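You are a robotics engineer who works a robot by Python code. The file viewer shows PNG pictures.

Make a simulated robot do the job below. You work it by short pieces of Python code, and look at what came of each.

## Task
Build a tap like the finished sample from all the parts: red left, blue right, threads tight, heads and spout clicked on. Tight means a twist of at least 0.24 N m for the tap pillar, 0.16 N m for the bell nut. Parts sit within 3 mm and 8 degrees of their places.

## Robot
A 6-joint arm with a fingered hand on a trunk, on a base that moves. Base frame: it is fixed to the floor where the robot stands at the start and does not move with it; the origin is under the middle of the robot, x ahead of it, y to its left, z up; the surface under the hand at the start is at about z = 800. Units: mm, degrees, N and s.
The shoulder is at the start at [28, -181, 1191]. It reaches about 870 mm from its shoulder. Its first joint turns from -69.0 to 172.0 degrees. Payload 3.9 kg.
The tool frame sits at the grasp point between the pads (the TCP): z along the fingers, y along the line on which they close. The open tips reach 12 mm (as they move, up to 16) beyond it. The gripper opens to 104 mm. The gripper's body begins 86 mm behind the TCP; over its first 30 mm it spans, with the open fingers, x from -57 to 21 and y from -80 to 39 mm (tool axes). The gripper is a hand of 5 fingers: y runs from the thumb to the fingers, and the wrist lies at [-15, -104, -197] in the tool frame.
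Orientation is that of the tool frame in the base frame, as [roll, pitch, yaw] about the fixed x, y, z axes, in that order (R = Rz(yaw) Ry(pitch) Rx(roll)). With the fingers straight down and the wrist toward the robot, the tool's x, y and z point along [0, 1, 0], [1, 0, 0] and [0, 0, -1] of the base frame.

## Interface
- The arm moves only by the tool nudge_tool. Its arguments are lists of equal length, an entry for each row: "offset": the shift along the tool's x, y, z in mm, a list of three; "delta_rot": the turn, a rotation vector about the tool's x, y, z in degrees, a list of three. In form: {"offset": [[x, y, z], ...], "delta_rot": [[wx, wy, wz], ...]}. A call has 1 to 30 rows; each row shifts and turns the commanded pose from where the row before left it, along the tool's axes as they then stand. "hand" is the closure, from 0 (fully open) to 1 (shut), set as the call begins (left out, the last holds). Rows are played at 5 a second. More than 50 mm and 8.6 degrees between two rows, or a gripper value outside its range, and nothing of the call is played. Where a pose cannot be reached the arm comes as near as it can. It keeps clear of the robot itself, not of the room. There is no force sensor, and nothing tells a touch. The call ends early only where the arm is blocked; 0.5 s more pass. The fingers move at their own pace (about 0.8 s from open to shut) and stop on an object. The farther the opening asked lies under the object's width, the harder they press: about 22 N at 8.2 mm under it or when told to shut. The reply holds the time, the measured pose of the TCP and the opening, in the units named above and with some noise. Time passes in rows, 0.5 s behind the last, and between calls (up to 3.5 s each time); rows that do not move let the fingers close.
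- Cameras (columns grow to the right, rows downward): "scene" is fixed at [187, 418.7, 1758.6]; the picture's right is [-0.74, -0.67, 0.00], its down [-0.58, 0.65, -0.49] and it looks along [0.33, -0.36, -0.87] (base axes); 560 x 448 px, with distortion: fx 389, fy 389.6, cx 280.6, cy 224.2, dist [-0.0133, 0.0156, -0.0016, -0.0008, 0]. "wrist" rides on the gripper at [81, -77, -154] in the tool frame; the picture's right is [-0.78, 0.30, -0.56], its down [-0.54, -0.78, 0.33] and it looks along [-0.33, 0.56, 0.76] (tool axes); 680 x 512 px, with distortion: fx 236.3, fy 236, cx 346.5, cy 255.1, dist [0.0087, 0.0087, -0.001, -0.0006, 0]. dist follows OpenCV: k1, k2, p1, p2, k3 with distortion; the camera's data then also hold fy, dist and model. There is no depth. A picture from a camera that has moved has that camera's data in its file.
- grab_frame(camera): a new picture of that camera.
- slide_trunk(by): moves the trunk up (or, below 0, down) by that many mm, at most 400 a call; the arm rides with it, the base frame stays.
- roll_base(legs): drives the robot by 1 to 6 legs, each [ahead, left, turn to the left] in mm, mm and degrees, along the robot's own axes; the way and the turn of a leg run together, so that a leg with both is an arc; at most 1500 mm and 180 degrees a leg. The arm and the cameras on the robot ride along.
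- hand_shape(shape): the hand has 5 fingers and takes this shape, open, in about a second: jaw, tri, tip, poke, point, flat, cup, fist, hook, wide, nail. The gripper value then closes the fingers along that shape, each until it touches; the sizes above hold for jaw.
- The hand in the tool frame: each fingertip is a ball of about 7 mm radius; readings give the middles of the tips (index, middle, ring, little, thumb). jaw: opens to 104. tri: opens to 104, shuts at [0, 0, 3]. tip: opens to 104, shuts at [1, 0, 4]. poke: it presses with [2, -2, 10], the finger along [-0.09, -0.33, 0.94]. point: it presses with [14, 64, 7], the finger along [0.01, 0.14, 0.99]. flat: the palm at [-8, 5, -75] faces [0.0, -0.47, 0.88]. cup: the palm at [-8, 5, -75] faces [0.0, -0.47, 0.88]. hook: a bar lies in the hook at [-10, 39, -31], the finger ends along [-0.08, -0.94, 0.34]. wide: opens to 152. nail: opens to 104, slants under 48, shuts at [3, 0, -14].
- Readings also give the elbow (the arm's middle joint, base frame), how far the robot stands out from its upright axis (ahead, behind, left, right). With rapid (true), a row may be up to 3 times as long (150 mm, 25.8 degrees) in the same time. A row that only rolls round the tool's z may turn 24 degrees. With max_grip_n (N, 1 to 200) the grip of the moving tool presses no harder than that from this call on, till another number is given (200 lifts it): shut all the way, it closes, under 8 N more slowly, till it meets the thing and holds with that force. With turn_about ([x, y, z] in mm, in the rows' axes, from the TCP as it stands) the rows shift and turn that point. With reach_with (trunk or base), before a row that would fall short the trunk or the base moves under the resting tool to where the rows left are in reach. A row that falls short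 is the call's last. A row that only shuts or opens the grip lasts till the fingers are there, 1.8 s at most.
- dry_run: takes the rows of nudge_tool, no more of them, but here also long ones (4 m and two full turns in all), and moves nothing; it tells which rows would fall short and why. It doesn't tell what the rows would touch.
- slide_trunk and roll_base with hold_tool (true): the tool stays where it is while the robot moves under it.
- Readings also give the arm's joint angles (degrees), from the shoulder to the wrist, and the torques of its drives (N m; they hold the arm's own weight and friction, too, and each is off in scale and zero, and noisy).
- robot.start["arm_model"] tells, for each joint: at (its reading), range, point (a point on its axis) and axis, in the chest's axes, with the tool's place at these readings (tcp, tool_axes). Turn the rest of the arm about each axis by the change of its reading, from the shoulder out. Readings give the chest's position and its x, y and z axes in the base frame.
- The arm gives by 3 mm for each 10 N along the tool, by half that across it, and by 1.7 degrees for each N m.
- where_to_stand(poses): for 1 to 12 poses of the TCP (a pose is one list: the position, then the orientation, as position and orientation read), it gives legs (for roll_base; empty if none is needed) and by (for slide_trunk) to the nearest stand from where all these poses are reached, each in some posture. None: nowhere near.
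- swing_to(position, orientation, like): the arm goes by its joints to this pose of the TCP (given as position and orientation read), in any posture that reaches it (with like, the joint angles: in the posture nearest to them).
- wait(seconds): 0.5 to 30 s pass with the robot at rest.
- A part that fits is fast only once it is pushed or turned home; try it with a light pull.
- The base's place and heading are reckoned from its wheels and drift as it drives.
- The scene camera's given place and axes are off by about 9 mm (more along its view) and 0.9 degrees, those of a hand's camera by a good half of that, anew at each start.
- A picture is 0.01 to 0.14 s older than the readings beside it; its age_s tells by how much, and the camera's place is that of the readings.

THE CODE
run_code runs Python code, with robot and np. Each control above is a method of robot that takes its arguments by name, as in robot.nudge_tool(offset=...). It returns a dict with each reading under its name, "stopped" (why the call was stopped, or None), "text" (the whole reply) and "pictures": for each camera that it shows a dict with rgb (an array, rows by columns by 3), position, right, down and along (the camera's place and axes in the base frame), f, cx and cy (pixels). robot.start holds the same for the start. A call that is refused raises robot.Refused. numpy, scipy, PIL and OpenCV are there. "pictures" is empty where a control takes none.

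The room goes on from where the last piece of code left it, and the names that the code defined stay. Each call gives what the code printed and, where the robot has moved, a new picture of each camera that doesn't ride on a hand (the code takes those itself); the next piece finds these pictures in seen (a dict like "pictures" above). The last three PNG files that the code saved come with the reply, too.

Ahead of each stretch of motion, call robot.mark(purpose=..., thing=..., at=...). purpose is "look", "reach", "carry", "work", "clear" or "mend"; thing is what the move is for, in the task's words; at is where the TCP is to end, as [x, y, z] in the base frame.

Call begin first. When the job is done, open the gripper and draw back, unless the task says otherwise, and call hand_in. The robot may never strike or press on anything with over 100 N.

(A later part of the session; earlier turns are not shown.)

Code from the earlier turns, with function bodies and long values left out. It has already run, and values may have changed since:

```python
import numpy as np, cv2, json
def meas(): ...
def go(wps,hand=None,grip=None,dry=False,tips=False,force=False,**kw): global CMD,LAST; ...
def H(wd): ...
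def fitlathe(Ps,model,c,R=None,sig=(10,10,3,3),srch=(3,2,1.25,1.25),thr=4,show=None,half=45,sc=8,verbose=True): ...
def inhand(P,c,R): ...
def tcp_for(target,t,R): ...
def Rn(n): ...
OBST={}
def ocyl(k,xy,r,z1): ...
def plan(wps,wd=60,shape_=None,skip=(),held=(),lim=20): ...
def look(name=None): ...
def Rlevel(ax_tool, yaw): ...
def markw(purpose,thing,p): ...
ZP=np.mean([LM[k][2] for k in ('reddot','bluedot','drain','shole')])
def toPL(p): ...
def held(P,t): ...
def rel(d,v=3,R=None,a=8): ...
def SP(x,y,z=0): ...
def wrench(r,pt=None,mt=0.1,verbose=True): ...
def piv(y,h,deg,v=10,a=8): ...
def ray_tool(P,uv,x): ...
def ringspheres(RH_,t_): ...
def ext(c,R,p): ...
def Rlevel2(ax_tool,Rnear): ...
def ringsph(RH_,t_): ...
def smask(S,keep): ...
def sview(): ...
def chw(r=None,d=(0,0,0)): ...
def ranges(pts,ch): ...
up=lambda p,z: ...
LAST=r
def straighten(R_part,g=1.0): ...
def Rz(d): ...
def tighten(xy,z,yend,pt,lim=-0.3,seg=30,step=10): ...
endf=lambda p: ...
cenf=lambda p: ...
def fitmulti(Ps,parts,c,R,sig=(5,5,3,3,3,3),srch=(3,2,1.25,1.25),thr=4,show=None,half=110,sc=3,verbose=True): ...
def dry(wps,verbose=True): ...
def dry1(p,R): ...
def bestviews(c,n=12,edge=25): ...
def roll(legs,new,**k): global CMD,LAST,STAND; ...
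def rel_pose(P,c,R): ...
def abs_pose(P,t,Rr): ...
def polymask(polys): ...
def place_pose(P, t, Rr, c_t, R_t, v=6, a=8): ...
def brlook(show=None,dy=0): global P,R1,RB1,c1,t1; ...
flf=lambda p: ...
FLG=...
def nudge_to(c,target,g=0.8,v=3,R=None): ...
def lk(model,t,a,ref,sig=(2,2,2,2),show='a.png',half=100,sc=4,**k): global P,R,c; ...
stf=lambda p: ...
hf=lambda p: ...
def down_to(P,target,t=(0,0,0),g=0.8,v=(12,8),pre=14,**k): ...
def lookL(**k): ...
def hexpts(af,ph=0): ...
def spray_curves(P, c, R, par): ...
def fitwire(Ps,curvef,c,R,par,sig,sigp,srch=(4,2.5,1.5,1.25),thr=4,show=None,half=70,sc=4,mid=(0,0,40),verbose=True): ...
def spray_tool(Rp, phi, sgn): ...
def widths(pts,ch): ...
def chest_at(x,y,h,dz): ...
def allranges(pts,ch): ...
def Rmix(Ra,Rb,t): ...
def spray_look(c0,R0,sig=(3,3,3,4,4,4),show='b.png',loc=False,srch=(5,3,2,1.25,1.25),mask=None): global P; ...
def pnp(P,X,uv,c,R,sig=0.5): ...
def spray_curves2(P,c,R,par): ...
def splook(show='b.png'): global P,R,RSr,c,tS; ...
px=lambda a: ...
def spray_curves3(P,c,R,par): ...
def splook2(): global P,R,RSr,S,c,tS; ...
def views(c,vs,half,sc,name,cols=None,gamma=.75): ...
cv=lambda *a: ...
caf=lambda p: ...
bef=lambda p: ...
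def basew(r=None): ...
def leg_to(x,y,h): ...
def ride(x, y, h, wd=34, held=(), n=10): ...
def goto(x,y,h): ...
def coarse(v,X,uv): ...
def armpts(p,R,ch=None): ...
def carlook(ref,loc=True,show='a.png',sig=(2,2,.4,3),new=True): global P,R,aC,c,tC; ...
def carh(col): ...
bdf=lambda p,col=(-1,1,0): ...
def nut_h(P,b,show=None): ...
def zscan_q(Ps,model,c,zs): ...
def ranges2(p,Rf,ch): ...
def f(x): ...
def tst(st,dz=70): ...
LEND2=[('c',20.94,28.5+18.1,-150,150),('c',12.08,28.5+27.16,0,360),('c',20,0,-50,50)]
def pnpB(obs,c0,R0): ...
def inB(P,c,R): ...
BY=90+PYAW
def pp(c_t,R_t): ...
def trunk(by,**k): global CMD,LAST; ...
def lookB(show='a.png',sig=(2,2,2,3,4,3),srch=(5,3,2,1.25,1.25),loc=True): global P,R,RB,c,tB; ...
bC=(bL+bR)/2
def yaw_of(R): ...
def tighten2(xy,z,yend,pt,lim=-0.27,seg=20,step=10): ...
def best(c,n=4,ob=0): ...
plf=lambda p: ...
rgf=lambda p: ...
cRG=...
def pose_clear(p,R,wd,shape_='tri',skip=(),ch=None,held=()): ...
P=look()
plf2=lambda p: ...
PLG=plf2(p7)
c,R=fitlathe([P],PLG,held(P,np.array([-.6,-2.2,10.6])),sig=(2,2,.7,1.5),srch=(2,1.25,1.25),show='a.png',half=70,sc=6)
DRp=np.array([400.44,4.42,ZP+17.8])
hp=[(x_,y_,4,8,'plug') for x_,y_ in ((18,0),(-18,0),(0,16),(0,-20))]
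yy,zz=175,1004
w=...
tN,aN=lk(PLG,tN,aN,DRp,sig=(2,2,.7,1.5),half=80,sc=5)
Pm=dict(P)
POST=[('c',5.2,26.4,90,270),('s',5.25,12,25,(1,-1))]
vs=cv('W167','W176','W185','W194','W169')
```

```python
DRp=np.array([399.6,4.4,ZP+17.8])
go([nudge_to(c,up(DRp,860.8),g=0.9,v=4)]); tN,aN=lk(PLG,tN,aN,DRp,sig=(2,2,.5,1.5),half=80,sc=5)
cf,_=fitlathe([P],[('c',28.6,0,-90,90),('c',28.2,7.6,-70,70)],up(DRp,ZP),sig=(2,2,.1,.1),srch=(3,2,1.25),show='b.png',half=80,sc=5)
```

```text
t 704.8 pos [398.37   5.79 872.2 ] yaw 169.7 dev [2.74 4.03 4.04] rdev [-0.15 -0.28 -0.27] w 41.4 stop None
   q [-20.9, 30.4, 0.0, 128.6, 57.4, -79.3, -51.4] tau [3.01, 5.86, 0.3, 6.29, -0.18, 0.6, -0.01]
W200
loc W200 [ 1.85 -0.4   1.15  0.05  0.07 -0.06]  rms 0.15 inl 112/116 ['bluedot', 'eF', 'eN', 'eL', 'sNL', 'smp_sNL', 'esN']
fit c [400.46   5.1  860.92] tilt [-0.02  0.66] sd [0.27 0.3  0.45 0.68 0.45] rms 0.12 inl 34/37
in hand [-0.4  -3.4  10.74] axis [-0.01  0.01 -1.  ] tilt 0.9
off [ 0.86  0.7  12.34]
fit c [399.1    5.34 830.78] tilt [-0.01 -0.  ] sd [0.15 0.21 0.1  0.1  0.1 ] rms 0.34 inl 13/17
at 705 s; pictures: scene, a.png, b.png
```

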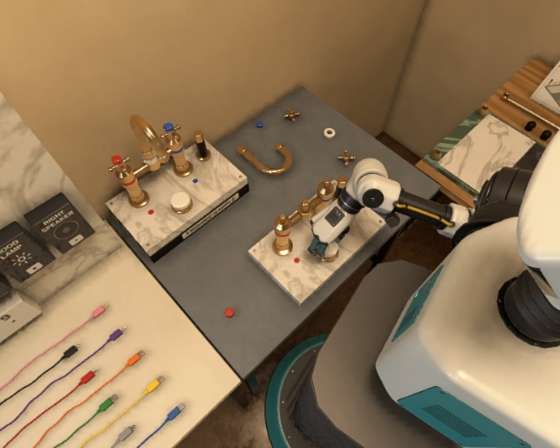

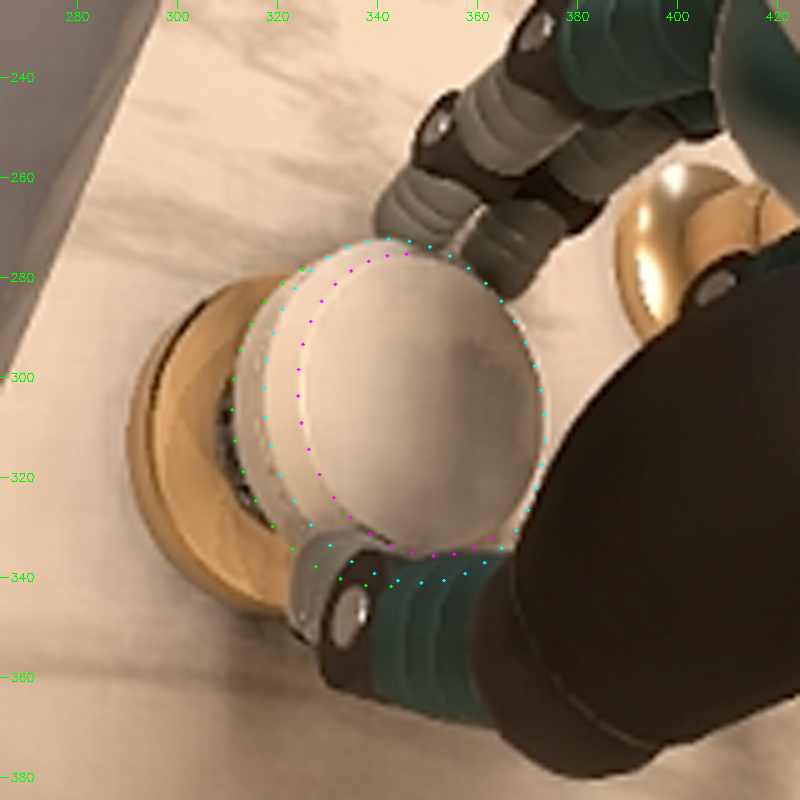

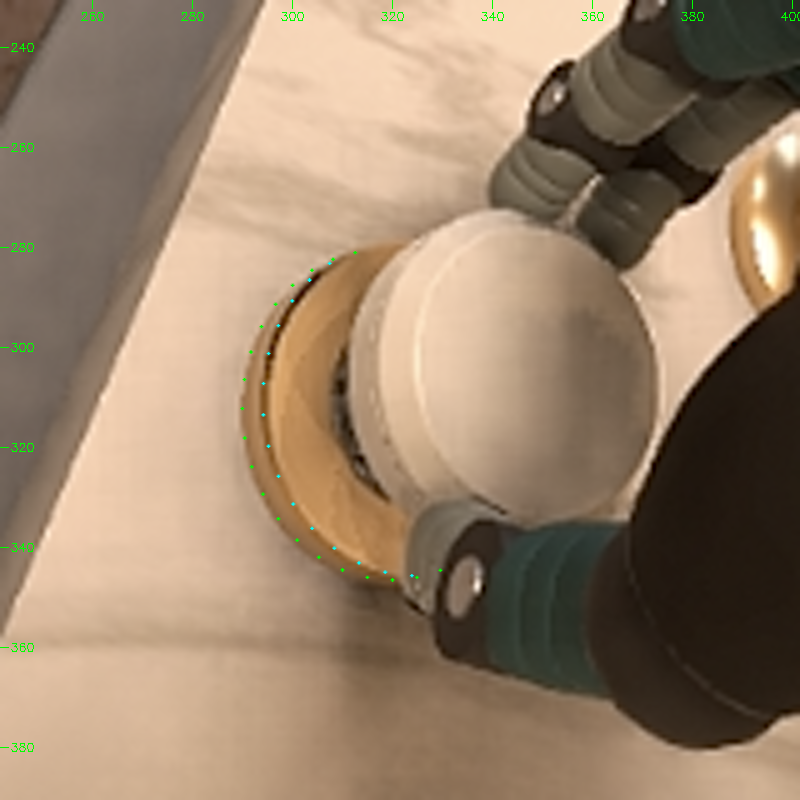

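```python
go([rel([-0.9,-0.3,-2],2.5),rel([-0.9,-0.3,-10],2.7)],tips=True); x=wrench(LAST); tN,aN=lk(PLG,tN,aN,DRp,sig=(2,2,1,2),half=80,sc=5)
```

```text
t 705.9 pos [398.88   6.28 860.5 ] yaw 169.7 dev [4.15 4.83 2.34] rdev [-0.15 -0.28 -0.27] w 41.6 stop None
   q [-21.1, 29.1, 0.0, 127.0, 56.7, -78.9, -53.3] tau [3.86, 5.73, 0.29, 5.93, -0.19, 0.44, -0.07]
   tips [[9.1, 24.9, 4.6], [-8.0, 26.6, 3.5], [-24.8, -2.9, -66.1], [-36.1, -7.1, -70.9], [0.0, -32.2, 3.1]]
   F [ 0.1 -0.2  0. ] M [-0.   -0.    0.08] sd Mz 0.06 dtau [ 0.    0.05  0.01 -0.05 -0.04 -0.07]
W201
loc W201 [ 1.26 -1.02  1.21  0.03  0.11 -0.01]  rms 0.18 inl 112/116 ['bluedot', 'eF', 'eN', 'eL', 'sNL', 'smp_sNL', 'esN']
fit c [398.83   4.78 850.  ] tilt [0.69 0.11] sd [0.39 0.43 0.72 0.88 0.55] rms 0.13 inl 29/29
in hand [-0.22 -3.1  11.09] axis [-0.02 -0.   -1.  ] tilt 1.0
off [-0.77  0.38  1.42]
at 706 s; pictures: scene, a.png
```

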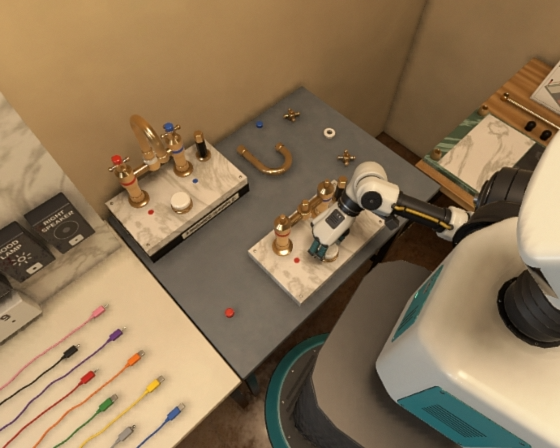

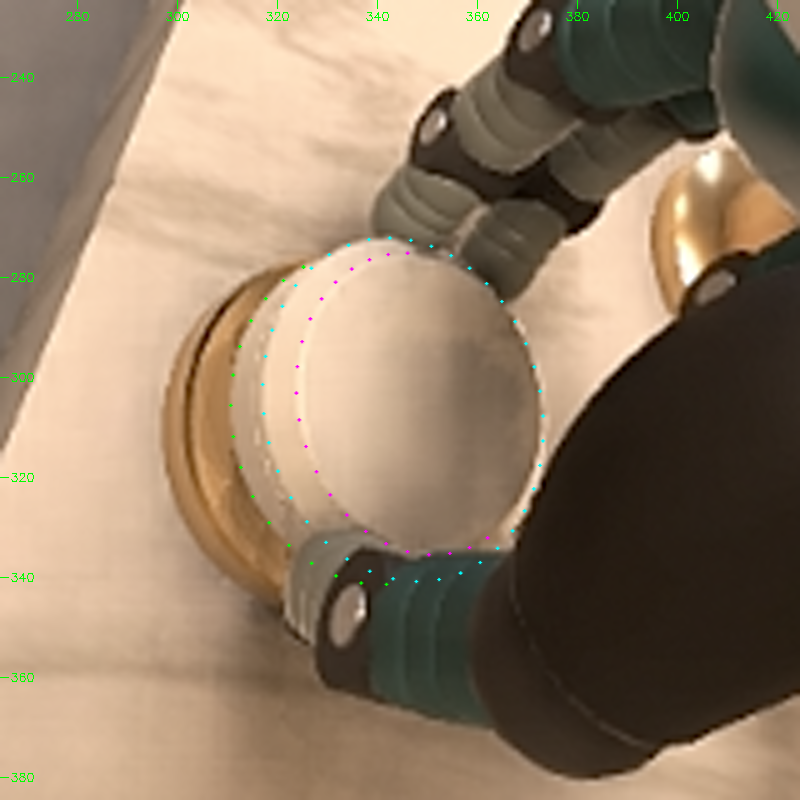

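```python
go([rel([0.4,-0.3,-8],2.7)],tips=True); x=wrench(LAST); tN,aN=lk(PLG,tN,aN,DRp,sig=(2,2,1.5,2),half=80,sc=5)
```

```text
t 707.0 pos [398.67   5.28 857.8 ] yaw 169.7 dev [3.54 4.13 7.64] rdev [-0.27 -0.36 -0.27] w 41.6 stop None
   q [-20.6, 28.4, 0.0, 126.1, 56.3, -79.2, -54.2] tau [1.56, 4.81, 0.32, 2.47, -0.58, 0.26, -0.16]
   tips [[9.1, 24.9, 4.6], [-7.9, 25.8, 2.4], [-24.8, -2.9, -66.1], [-36.1, -7.1, -70.9], [0.0, -32.7, 3.4]]
   F [  1.7   1.  -12.1] M [-0.01 -0.01  0.01] sd Mz 0.06 dtau [-2.41 -0.82 -3.47 -0.45 -0.21 -0.16]
W202
loc W202 [ 2.15 -0.97  1.92  0.13  0.14 -0.05]  rms 0.15 inl 108/114 ['bluedot', 'eF', 'eN', 'eL', 'sNL', 'esN']
fit c [400.17   5.35 848.39] tilt [ 0.9  -0.67] sd [0.4  0.4  0.76 0.79 0.52] rms 0.09 inl 36/37
in hand [-0.21 -2.64  9.59] axis [-0.01 -0.02 -1.  ] tilt 1.3
off [ 0.57  0.95 -0.19]
at 707 s; pictures: scene, a.png
```

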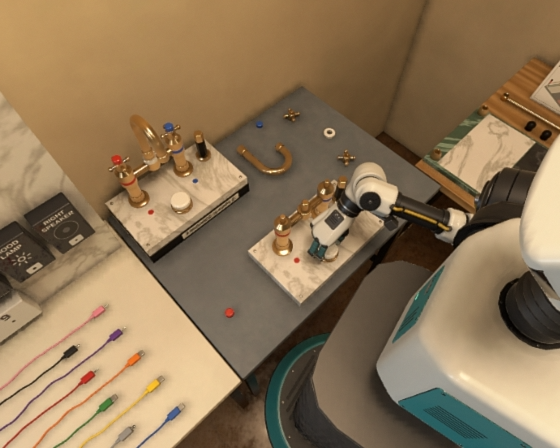

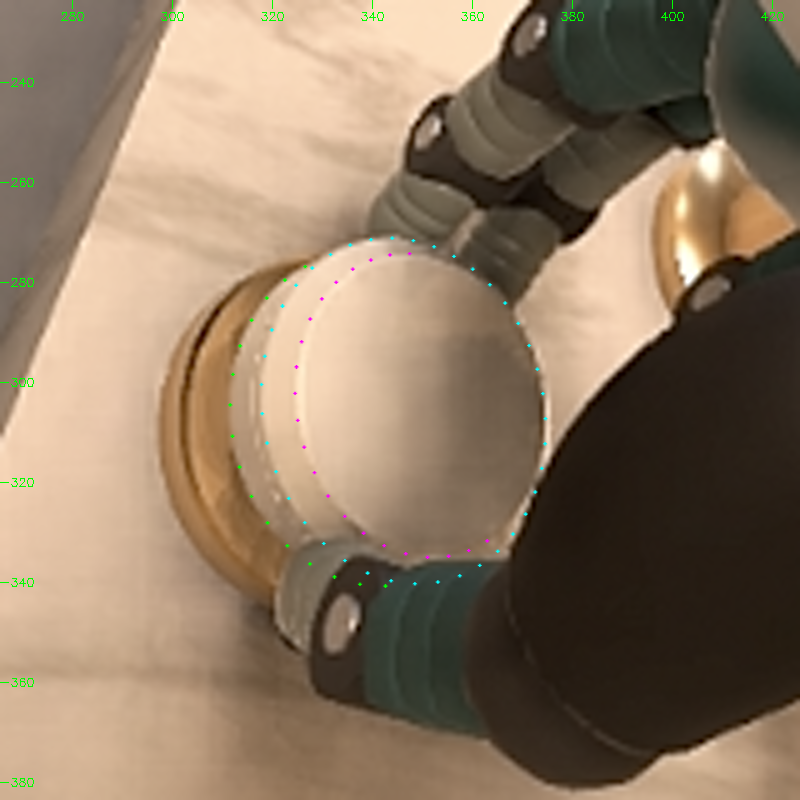

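```python
ocyl('plugD',DRp,26,ZP+31.5)
markw('clear','drain plug',(400,1,940))
go([rel([0,0,4.5],5)])
pr_=cRG[:2]-[2.5,2]
w=[(None,3),rel([0,0,30],12),((400,1,940),175,22,8)]
w2=[((432,0,992),175,24,8),((495,-3,1004),175,26,8),((565,-40,1004),150,28,8.5),((615,-180,960),108,32,8.5),((662,-315,880),70,32,8.5),((*pr_,840),65,20,8)]
Q=plan(w+w2,wd=66,shape_='tri',lim=20); print(np.abs(np.diff(Q,axis=0)).max(0).round())
go(w,hand=H(68),grip=200,tips=True)
P=lookL(); P['mask']=None; c,R=fitlathe([P],PLG,DRp,sig=(2,2,1.5,2),show='a.png',half=60,sc=6); print(c-DRp)
```

```text
t 707.6 pos [399.07   5.48 857.3 ] yaw 169.7 dev [3.94 4.33 2.64] rdev [-0.25 -0.26 -0.27] w 41.2 stop None
   q [-21.0, 29.1, 0.0, 126.6, 56.7, -78.8, -53.7] tau [2.21, 5.36, 0.27, 5.28, -0.36, 0.45, -0.07]
model q min [-22.  31.  50.  23. -94. -55.] max [ 24.  55. 136.  80. -44.  20.] bad []
clear plugD/tip 3@0, flange/tip 7@0, plugD/fing 7@2, plate/tip 12@2, plugD/thumb 13@0, stemR/tip 17@15
32 rows
[6. 6. 8. 5. 7. 6.]
t 710.7 pos [403.67   5.12 942.6 ] yaw 175.1 dev [3.67 4.12 2.6 ] rdev [-0.33 -0.37  0.13] w 67.5 stop None
   q [-18.5, 45.9, 0.0, 137.0, 69.1, -77.9, -42.6] tau [4.37, 7.96, 0.26, 4.52, -0.15, 0.65, -0.08]
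   tips [[8.7, 41.2, 3.3], [-8.4, 41.1, 3.9], [-25.5, -6.8, -55.0], [-35.6, -7.8, -62.6], [-0.1, -41.8, 3.0]]
W203
loc W203 [ 0.28 -0.28  1.15 -0.    0.05  0.01]  rms 0.16 inl 136/139 ['reddot', 'bluedot', 'eF', 'eN', 'eL', 'sFL', 'sNL']
fit c [400.01   4.63 849.44] tilt [-0.59  0.22] sd [0.32 0.27 0.75 0.71 0.72] rms 0.21 inl 59/59
[0.41 0.23 0.86]
at 711 s; pictures: scene, a.png
```

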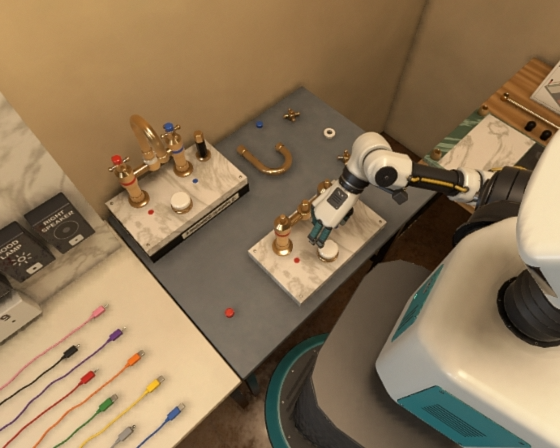

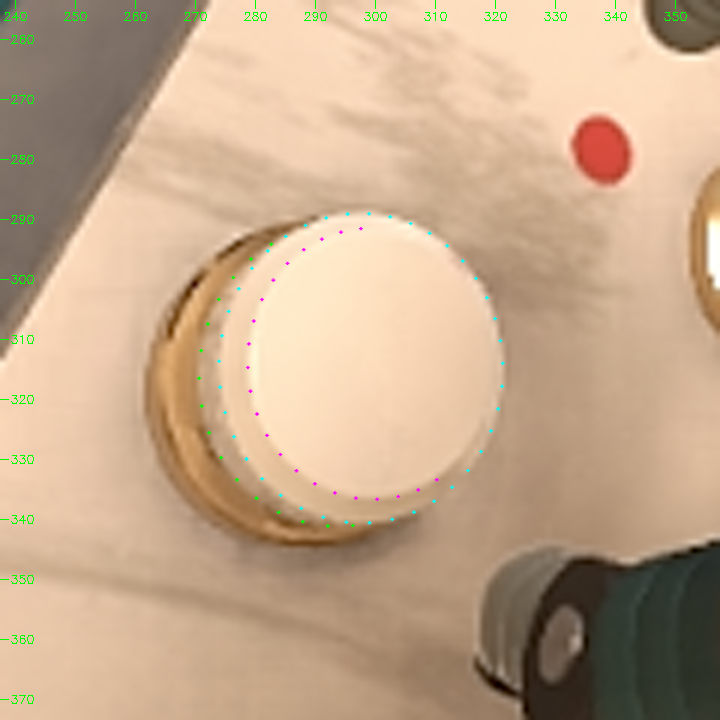

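```python
markw('reach','white spout ring',up(cRG,812))
go(w2,hand=H(53),tips=True)
P=look(); RING=[('c',18.86,0,-75,75),('c',18.86,7.4,0,360),('c',9.27,9.0,0,360)]
c,R=fitlathe([P],RING,cRG,sig=(3,3,.5,.2),srch=(6,4,2,1.25),show='a.png',half=50,sc=8); print(cRG,P['tw'][0])
sC=SP(*toPL(bC)[:2]); vs=cv('W159','W133') 
cs,_=fitlathe(vs,[('c',18.86,0,-70,70),('c',18.86,7.4,-80,80),('c',17.2,9,-100,100)],sC+[0,0,112],sig=(2,2,3,.1),srch=(3,2,1.25),show='b.png',half=60,sc=7); print(cs-sC)
```

```text
t 716.4 pos [ 675.58 -344.3   844.8 ] yaw 64.9 dev [4.3  2.47 4.8 ] rdev [-0.3  -0.41 -0.07] w 52.7 stop None
   q [22.2, 36.1, 0.0, 53.8, 21.8, -45.8, 18.6] tau [11.96, 12.16, 0.33, 5.55, -1.05, 0.73, 0.02]
   tips [[7.8, 33.2, 3.5], [-9.0, 34.3, 3.8], [-25.5, -6.8, -55.0], [-35.6, -7.8, -62.6], [0.2, -34.3, 3.7]]
W204
fit c [ 676.42 -346.13  802.02] tilt [0.01 0.01] sd [0.1  0.23 0.4  0.19 0.19] rms 0.14 inl 71/77
[ 673.78 -344.77  801.7 ] [ 676.26 -344.22  844.8 ]
fit c [867.52 173.52 984.22] tilt [-0.  0.] sd [0.41 0.18 0.29 0.1  0.1 ] rms 0.36 inl 40/52
[ -0.22  -0.17 112.95]
at 716 s; pictures: scene, a.png, b.png
```

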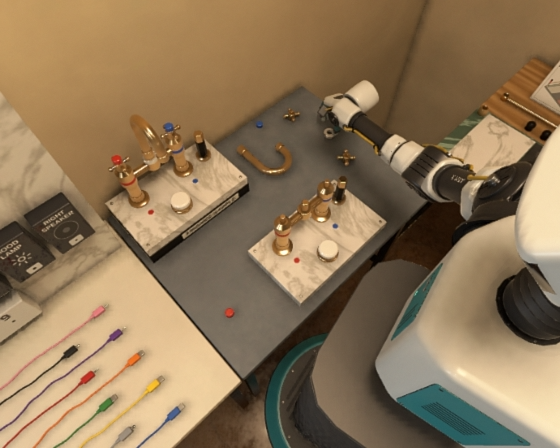

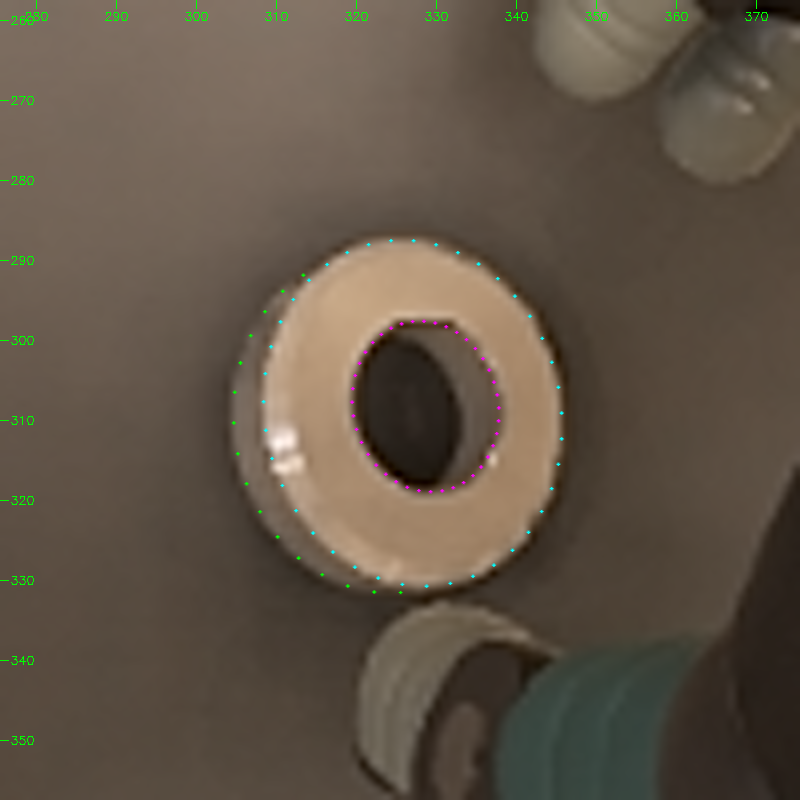

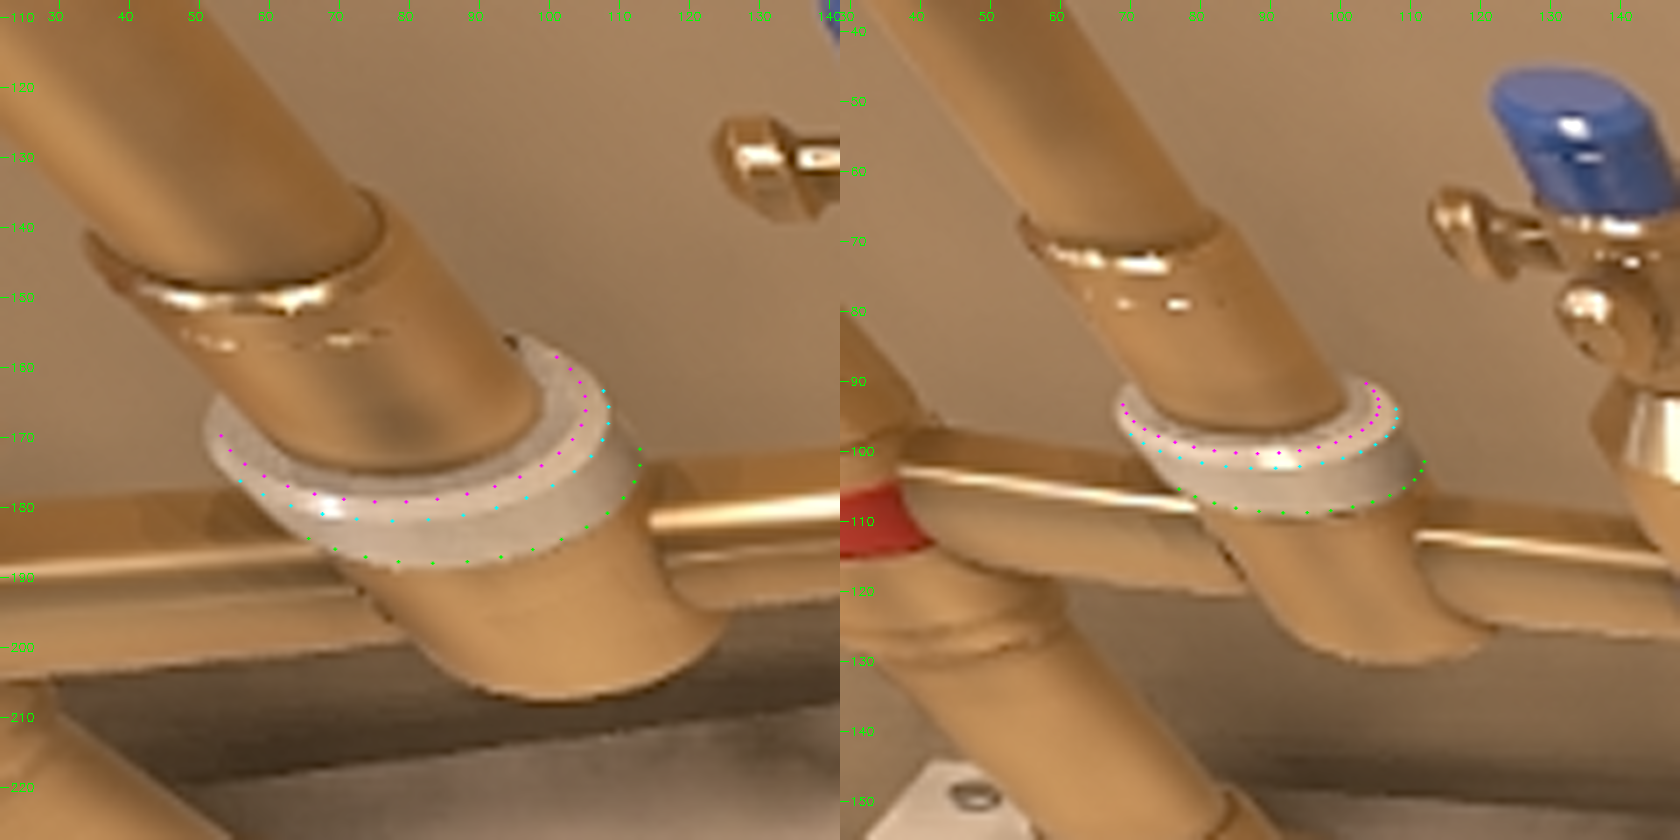

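```python
cRG=c.copy()
down_to(P,up(cRG+P['tw'][1]@[0,1.5,0],811.5),(0,0,0),g=0.9,v=(12,6),tips=True); x=wrench(LAST)
P=look(); c,R=fitlathe([P],RING,cRG,sig=(3,3,1.5,.2),srch=(3,2,1.25),show='a.png',half=50,sc=8); tN,aN=inhand(P,c,R)
```

```text
t 717.9 pos [ 674.27 -345.28  813.4 ] yaw 64.9 dev [1.62 3.78 6.7 ] rdev [-0.26 -0.32 -0.07] w 52.7 stop None
   q [25.8, 33.8, 0.0, 44.0, 21.5, -39.4, 14.8] tau [12.22, 11.98, 0.26, 5.63, -1.0, 0.8, 0.01]
   tips [[7.8, 33.2, 3.5], [-9.0, 34.3, 3.8], [-25.5, -6.8, -55.0], [-35.6, -7.8, -62.6], [0.2, -34.3, 3.7]]
   F [-0.3 -0.3  0.4] M [-0.02 -0.02 -0.03] sd Mz 0.07 dtau [-0.71  0.34  0.15 -0.1   0.03  0.01]
W205
fit c [ 675.05 -345.93  802.16] tilt [0.03 0.01] sd [0.12 0.32 0.47 0.19 0.19] rms 0.12 inl 71/75
in hand [ 0.    0.52 10.54] axis [-0.    0.01 -1.  ] tilt 0.5
at 718 s; pictures: scene, a.png
```

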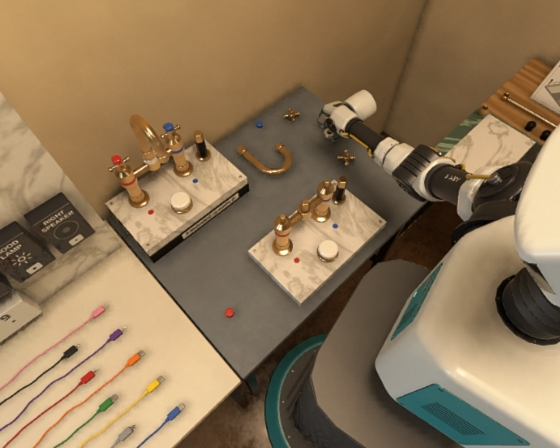

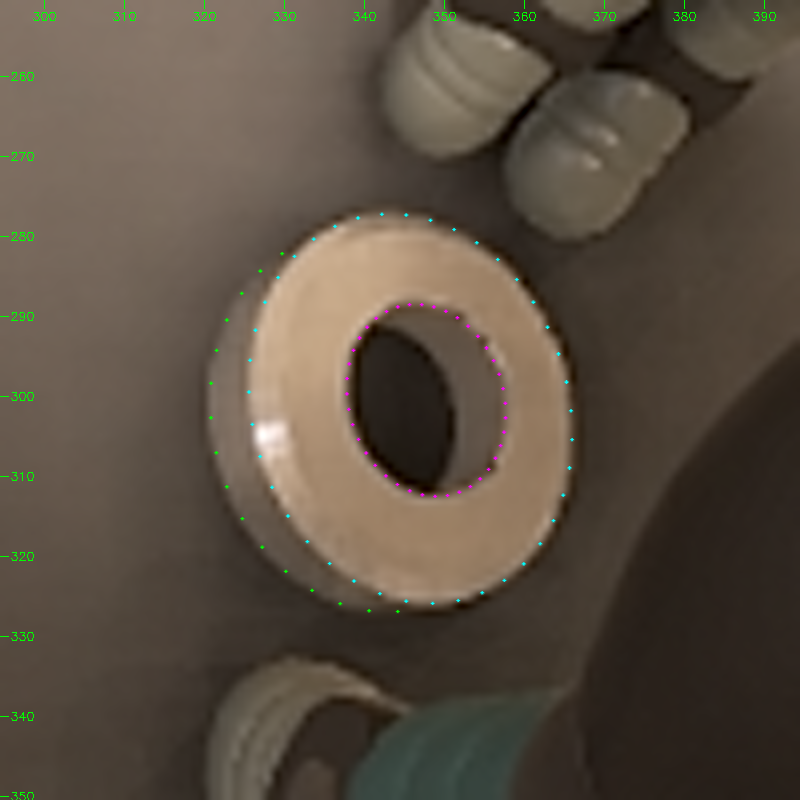

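```python
go([rel(P['tw'][1]@[0,1.2,0]+[0,0,-5.5],3)],tips=True); x=wrench(LAST)
go([(None,5)],hand=1,grip=10,tips=True); x=wrench(LAST)
P=look(); c,R=fitlathe([P],RING,cRG,sig=(3,3,1.5,2),srch=(4,2,1.25),show='a.png',half=50,sc=8); tN,aN=inhand(P,c,R)
```

```text
t 718.7 pos [ 676.46 -346.31  811.6 ] yaw 64.9 dev [ 2.72  3.26 10.39] rdev [-0.26 -0.32 -0.07] w 54.1 stop None
   q [28.6, 33.3, 0.0, 39.7, 21.9, -37.9, 12.5] tau [9.97, 8.92, 0.34, 3.29, -0.25, 0.24, -0.1]
   tips [[8.2, 32.7, 3.8], [-9.1, 32.3, 4.6], [-25.5, -6.8, -55.0], [-35.6, -7.8, -62.6], [-0.5, -36.7, 3.1]]
   F [ 1.5 -0.4 -8.3] M [ 0.08 -0.04  0.13] sd Mz 0.07 dtau [-3.36 -2.46 -2.21  0.63 -0.53 -0.1 ]
t 720.3 pos [ 678.36 -345.73  812.6 ] yaw 65.0 dev [ 4.63  3.84 11.39] rdev [-0.26 -0.32  0.03] w 34.7 stop None
   q [28.7, 33.3, 0.0, 39.6, 21.9, -37.8, 12.4] tau [9.17, 8.08, 0.28, 2.97, -0.39, -0.01, -0.07]
   tips [[9.1, 17.4, 3.8], [-8.8, 13.9, 3.6], [-25.5, -6.8, -55.0], [-35.6, -7.8, -62.6], [-0.5, -36.7, 3.1]]
   F [ 0.5  0.1 -8.4] M [-0.02 -0.01  0.  ] sd Mz 0.07 dtau [-4.17 -3.29 -2.53  0.49 -0.79 -0.07]
W206
fit c [ 676.56 -346.73  802.03] tilt [ 0.36 -0.12] sd [0.37 0.83 1.15 1.46 1.82] rms 0.04 inl 6/6
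in hand [-0.25 -1.71  9.82] axis [-0.01  0.01 -1.  ] tilt 0.8
at 720 s; pictures: scene, a.png
```

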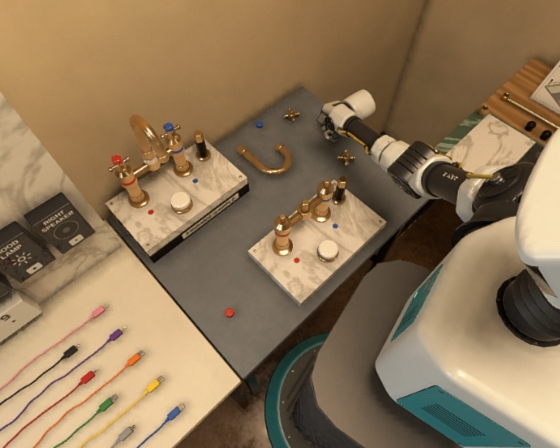

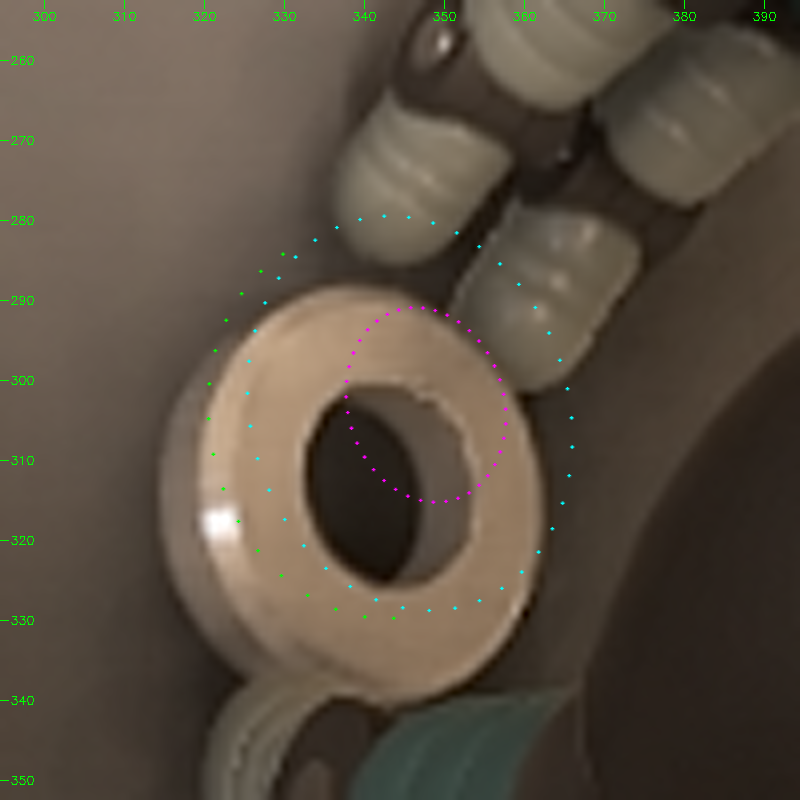

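```python
go([rel([0,0,4],2),(None,2)],tips=True); x=wrench(LAST)
P=look(); P['mask']=None; ft=np.array(LAST['fingertips']); y0=ft[4][1]+24
c,R=fitlathe([P],RING,held(P,np.array([0,y0,10.])),sig=(3,3,1.5,2),srch=(7,5,3,2,1.25),show='a.png',half=50,sc=8); tN,aN=inhand(P,c,R)
```

```text
t 721.7 pos [ 677.75 -346.92  810.6 ] yaw 64.9 dev [4.01 2.65 5.39] rdev [-0.26 -0.32 -0.07] w 24.4 stop None
   q [27.8, 33.4, 0.0, 41.0, 21.8, -38.4, 13.1] tau [11.67, 11.14, 0.3, 4.62, -0.78, 0.66, -0.05]
   tips [[8.2, 12.1, 4.2], [-9.8, 11.0, 4.8], [-25.1, -7.6, -60.7], [-36.1, -7.7, -67.1], [-1.1, -33.8, 3.4]]
   F [ 0.9 -1.1 -3.3] M [ 0.03 -0.02  0.04] sd Mz 0.07 dtau [-1.55 -0.3  -0.88  0.1  -0.11 -0.05]
W207
fit c [ 667.81 -340.75  802.78] tilt [0.18 0.1 ] sd [0.18 0.47 0.65 0.67 0.8 ] rms 0.14 inl 57/61
in hand [  1.6  -11.04   9.07] axis [-0.    0.01 -1.  ] tilt 0.6
at 722 s; pictures: scene, a.png
```

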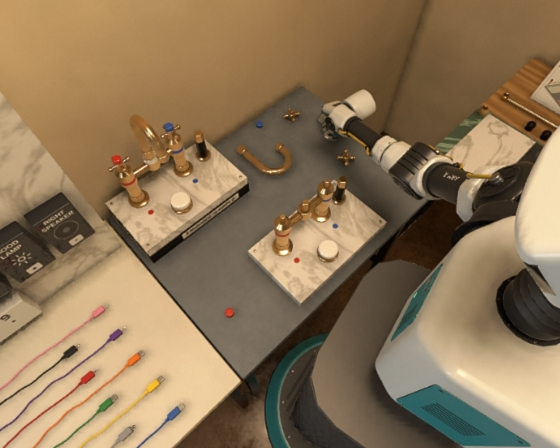

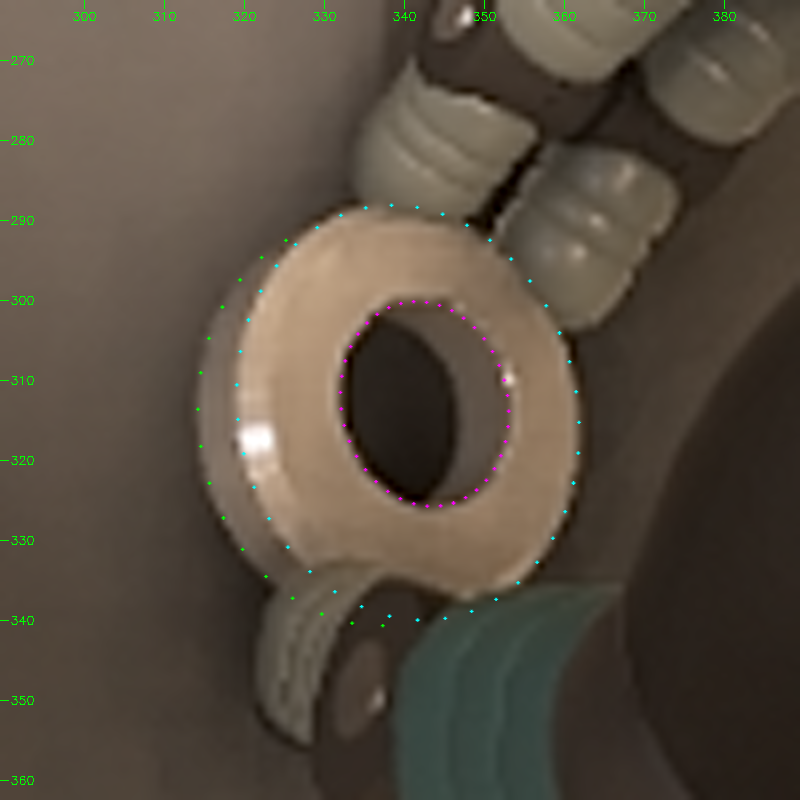

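```python
OBST.pop('ring'); markw('carry','white spout ring',up(bC,953))
go([rel([0,0,14],4),rel([-4,4,34],8)],tips=True)
P=look(); P['mask']=None
c,R=fitlathe([P],RING,held(P,tN),sig=(3,3,1.5,3),srch=(7,5,3,2,1.25),show='a.png',half=50,sc=8); tN,aN=inhand(P,c,R)
```

```text
t 723.5 pos [ 671.82 -341.25  843.3 ] yaw 64.9 dev [2.08 4.32 4.09] rdev [-0.39 -0.37 -0.07] w 22.1 stop None
   q [21.0, 36.2, 0.0, 55.3, 21.6, -45.9, 19.5] tau [11.81, 13.29, 0.4, 5.42, -0.89, 0.65, -0.02]
   tips [[8.9, 12.1, 4.3], [-8.6, 11.4, 5.6], [-25.4, -3.9, -66.0], [-36.9, -6.2, -69.9], [0.1, -34.3, 2.2]]
W208
fit c [ 661.68 -335.36  834.56] tilt [0.69 0.46] sd [0.2  0.47 0.67 0.72 0.89] rms 0.22 inl 54/59
in hand [  2.22 -11.57   9.63] axis [-0.01  0.02 -1.  ] tilt 1.5
at 724 s; pictures: scene, a.png
```

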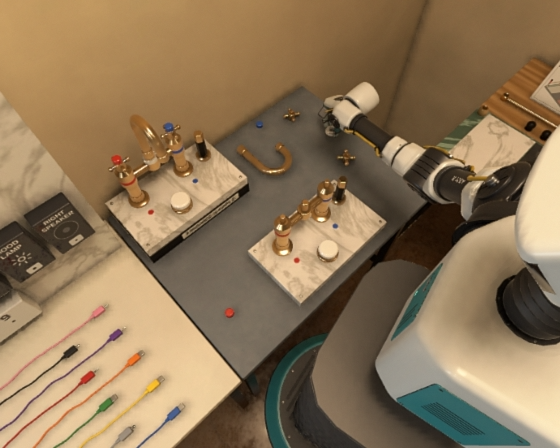

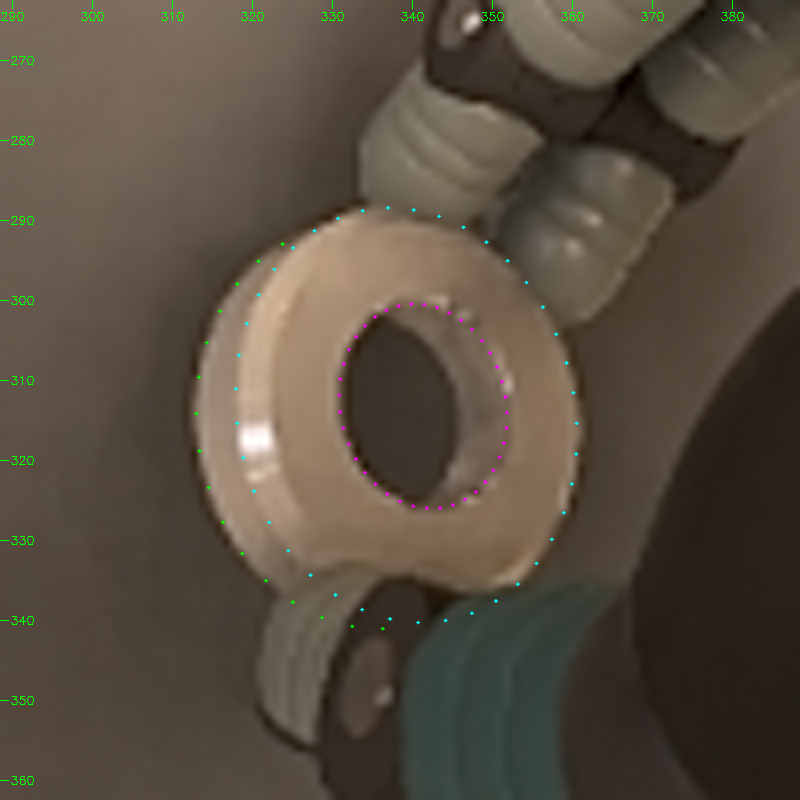

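```python
Rn_=Rlevel(aN,112); tg=tcp_for(up(bC,984),tN,Rn_)-[3,3,3]
w=[((625,-200,915),88,28,8),((570,-50,990),108,28,8),(tg+[22,-3,8],Rn_,20,8),(tg,Rn_,10,8)]
Q=plan(w,wd=34,shape_='tri',held=[(*(tN-[0,0,5]),5,'ring')],lim=20); print(np.abs(np.diff(Q,axis=0)).max(0).round(),Q[-1].round())
go(w,tips=True); tN,aN=lk(RING,tN,aN,up(bC,972.4),sig=(3,3,1.5,3),half=60,sc=7)
cc,RR=fitmulti([P],[((0,0,0),[('c',17.2,29.6,-110,110)]),((75,0,0),LEND2)],bC,Rz(BY),sig=(2,2,.3,.2,.2,.5),show='b.png',half=130,sc=3); print(cc-bC)
```

```text
model q min [ -5.  16.  61.  19. -92.   1.] max [ 18.  40. 137.  30. -48.  19.] bad []
clear brC/tip 8@20, brC/ring 8@20
21 rows
[4. 4. 8. 2. 4. 3.] [ -5.  16. 137.  19. -91.   1.]
t 728.9 pos [506.22   0.42 992.9 ] yaw 112.1 dev [2.46 3.23 1.98] rdev [-0.29  0.02  0.13] w 22.4 stop None
   q [-4.2, 13.1, 0.0, 137.0, 17.0, -93.0, -1.0] tau [6.96, 3.31, 0.27, 5.65, -0.59, 0.84, -0.04]
   tips [[9.1, 12.4, 5.7], [-8.8, 10.6, 4.0], [-25.4, -3.9, -66.0], [-36.9, -6.2, -69.9], [0.1, -34.3, 2.2]]
W209
loc W209 [ 0.25 -1.91  0.88  0.02 -0.06  0.09]  rms 0.17 inl 238/247 ['reddot', 'bluedot', 'smp_red', 'smp_blue', 'eR', 'eN', 'eL', 'sFL', 'smp_sFR', 'smp_sNL', 'esN']
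fit c [496.03  -1.09 983.7 ] tilt [-1.3  -1.99] sd [0.49 0.26 0.68 0.91 1.  ] rms 0.27 inl 56/59
in hand [  2.05 -11.13   9.51] axis [ 0.02 -0.   -1.  ] tilt 1.3
off [ 0.58  1.01 11.3 ]
fit c [496.18  -2.2  912.81] rpy [ 0.04 -0.01 86.36] sd [0.2  0.14 0.25 0.16 0.17 0.16] rms 0.12 [(10, 15), (54, 57)]
[ 0.73 -0.1   0.21]
at 729 s; pictures: scene, a.png, b.png
```

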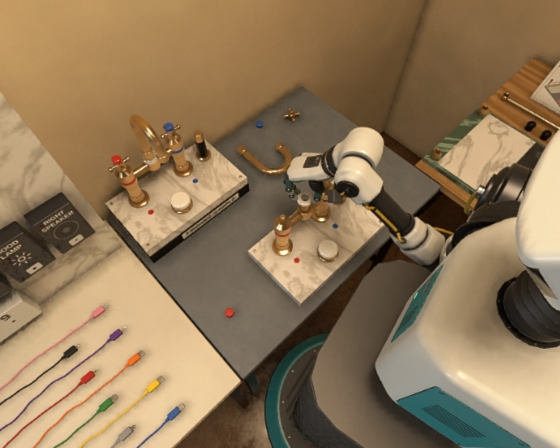

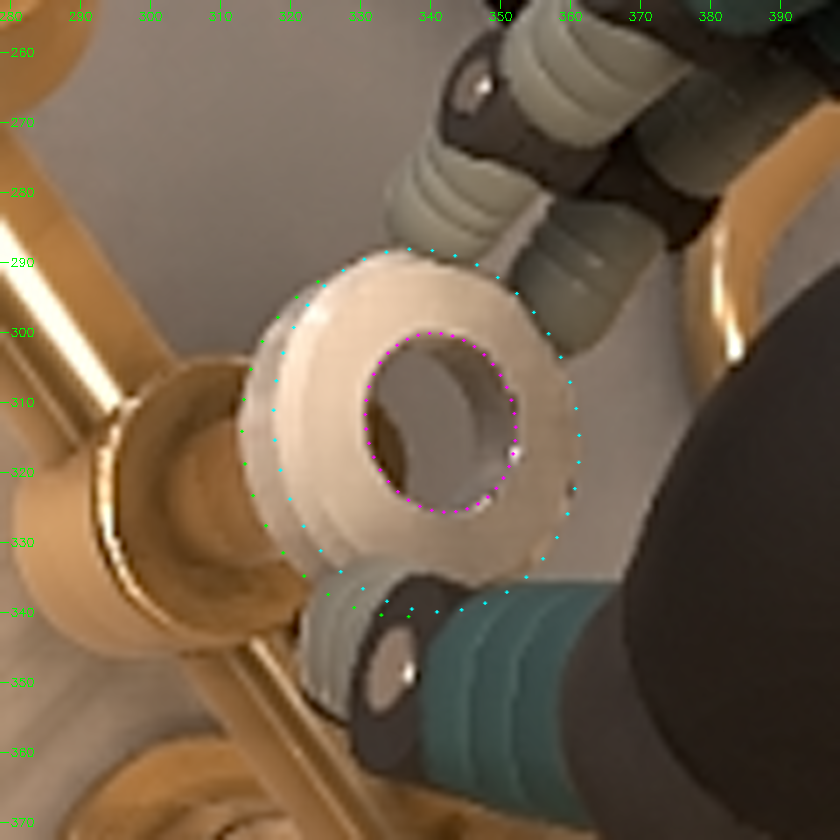

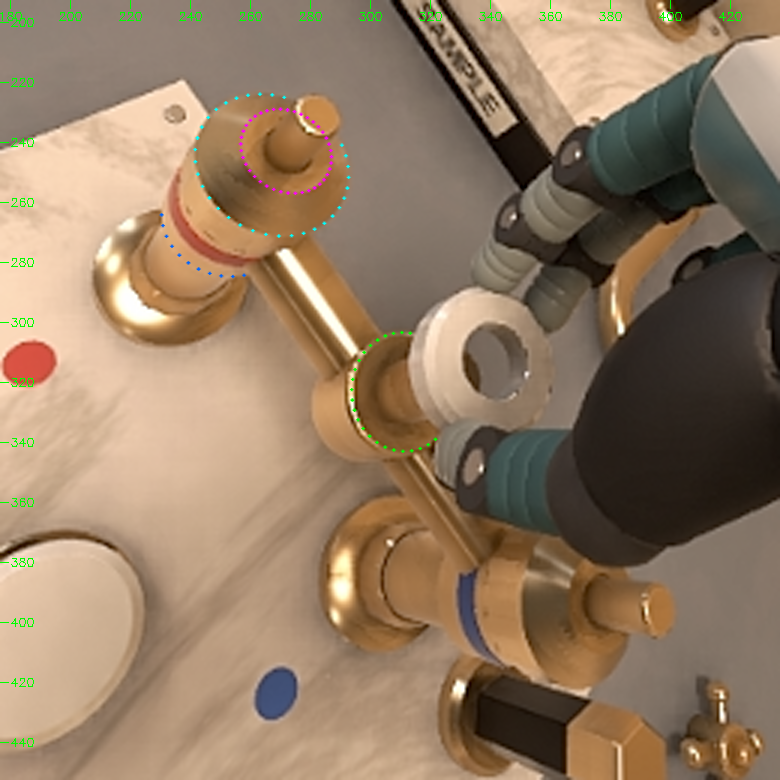

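```python
cC=up((cc+bC)/2,912.6)
go([rel([-0.1,-1.0,-7],4),rel([-0.1,-1.0,-16],2.5)],tips=True); x=wrench(LAST)
RING2=RING[:2]
tN,aN=lk(RING2,tN,aN,up(cC,972.4),sig=(2,2,1,3),half=60,sc=7)
```

```text
t 730.3 pos [503.91  -0.36 978.8 ] yaw 112.1 dev [0.26 3.45 3.88] rdev [-0.29  0.02  0.13] w 22.5 stop None
   q [-6.1, 12.5, 0.0, 135.6, 16.3, -90.0, -2.1] tau [5.78, 2.99, 0.3, 5.82, -0.73, 0.92, -0.07]
   tips [[9.1, 12.4, 5.7], [-9.4, 10.1, 4.2], [-25.4, -3.9, -66.0], [-36.9, -6.2, -69.9], [0.1, -34.3, 2.2]]
   F [ 0.5 -0.3 -0.4] M [-0.   -0.06  0.04] sd Mz 0.06 dtau [-0.87 -0.19 -0.03 -0.1   0.12 -0.07]
W210
loc W210 [ 0.04 -1.09  0.4   0.   -0.08  0.13]  rms 0.21 inl 240/243 ['reddot', 'bluedot', 'smp_red', 'smp_blue', 'eN', 'eL', 'sFL', 'smp_sFR', 'smp_sNL', 'esN']
fit c [493.95  -1.43 968.74] tilt [-0.32  0.97] sd [0.49 0.28 0.71 1.11 1.25] rms 0.15 inl 25/28
in hand [  2.19 -11.6    9.32] axis [ 0.02  0.02 -1.  ] tilt 1.6
off [-1.86  0.72 -3.66]
at 730 s; pictures: scene, a.png
```

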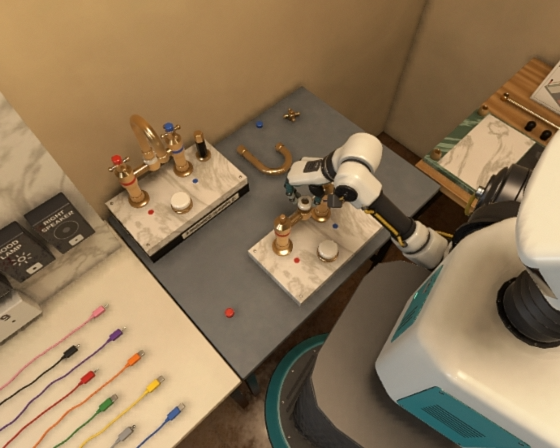

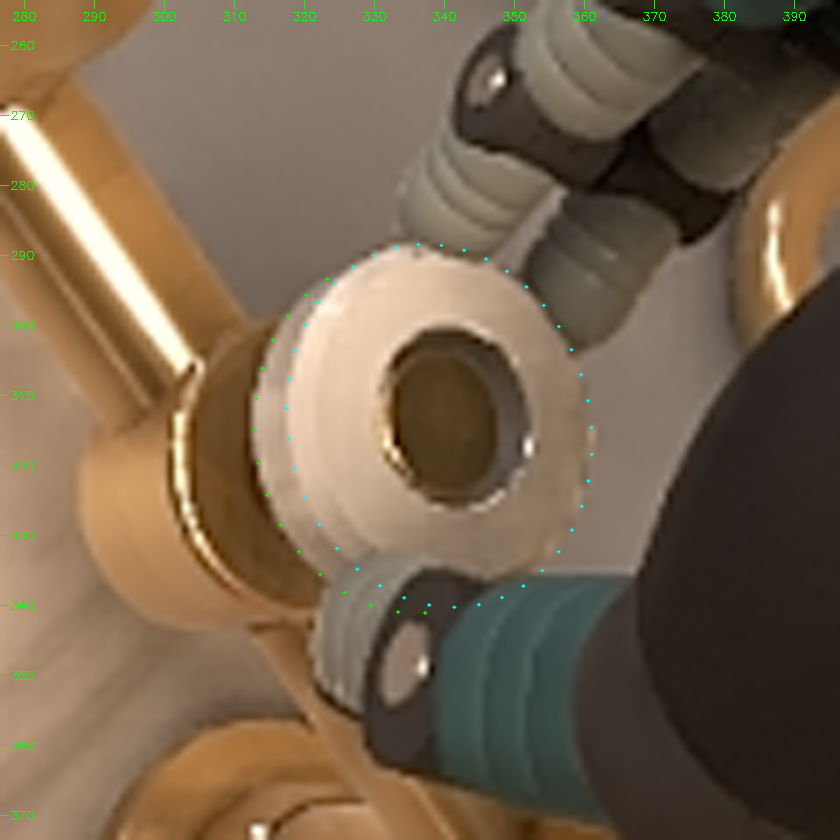

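```python
print(LAST['time_s'],meas()[0],LAST['width'])
go([rel([1.2,-0.4,-4],4),rel([1.2,-0.4,-22],5),rel([1.2,-0.4,-29.5],2.5)],tips=True); x=wrench(LAST)
tN,aN=lk(RING2,tN,aN,up(cC,ZP+112),sig=(2,2,1.5,3),half=60,sc=7)
```

```text
730.3 [503.91  -0.36 978.8 ] 22.5
t 732.4 pos [504.91  -0.57 952.8 ] yaw 112.0 dev [0.05 3.64 7.38] rdev [-0.22 -0.17  0.04] w 23.9 stop None
   q [-8.2, 11.8, 0.0, 132.2, 15.5, -84.7, -3.7] tau [3.16, 3.38, 0.28, 2.87, -0.51, 0.37, -0.19]
   tips [[8.8, 10.8, 3.7], [-9.4, 10.1, 4.2], [-25.4, -3.9, -66.0], [-36.9, -6.2, -69.9], [-0.5, -34.3, 2.6]]
   F [ 2.7 -0.5 -9.3] M [ 0.02 -0.05  0.1 ] sd Mz 0.07 dtau [-3.27  0.28 -3.29  0.14 -0.43 -0.19]
W211
loc W211 [ 0.49 -0.7   0.55  0.07 -0.01  0.05]  rms 0.20 inl 247/256 ['reddot', 'bluedot', 'smp_red', 'smp_blue', 'eR', 'eN', 'eL', 'sFL', 'sNL', 'smp_sFR', 'esN', 'esR']
fit c [495.3   -1.55 943.35] tilt [2.95 2.24] sd [0.67 0.36 1.12 1.33 1.71] rms 0.11 inl 19/19
in hand [  2.29 -11.04   9.85] axis [-0.04  0.03 -1.  ] tilt 3.0
off [-0.51  0.6   0.57]
at 732 s; pictures: scene, a.png
```

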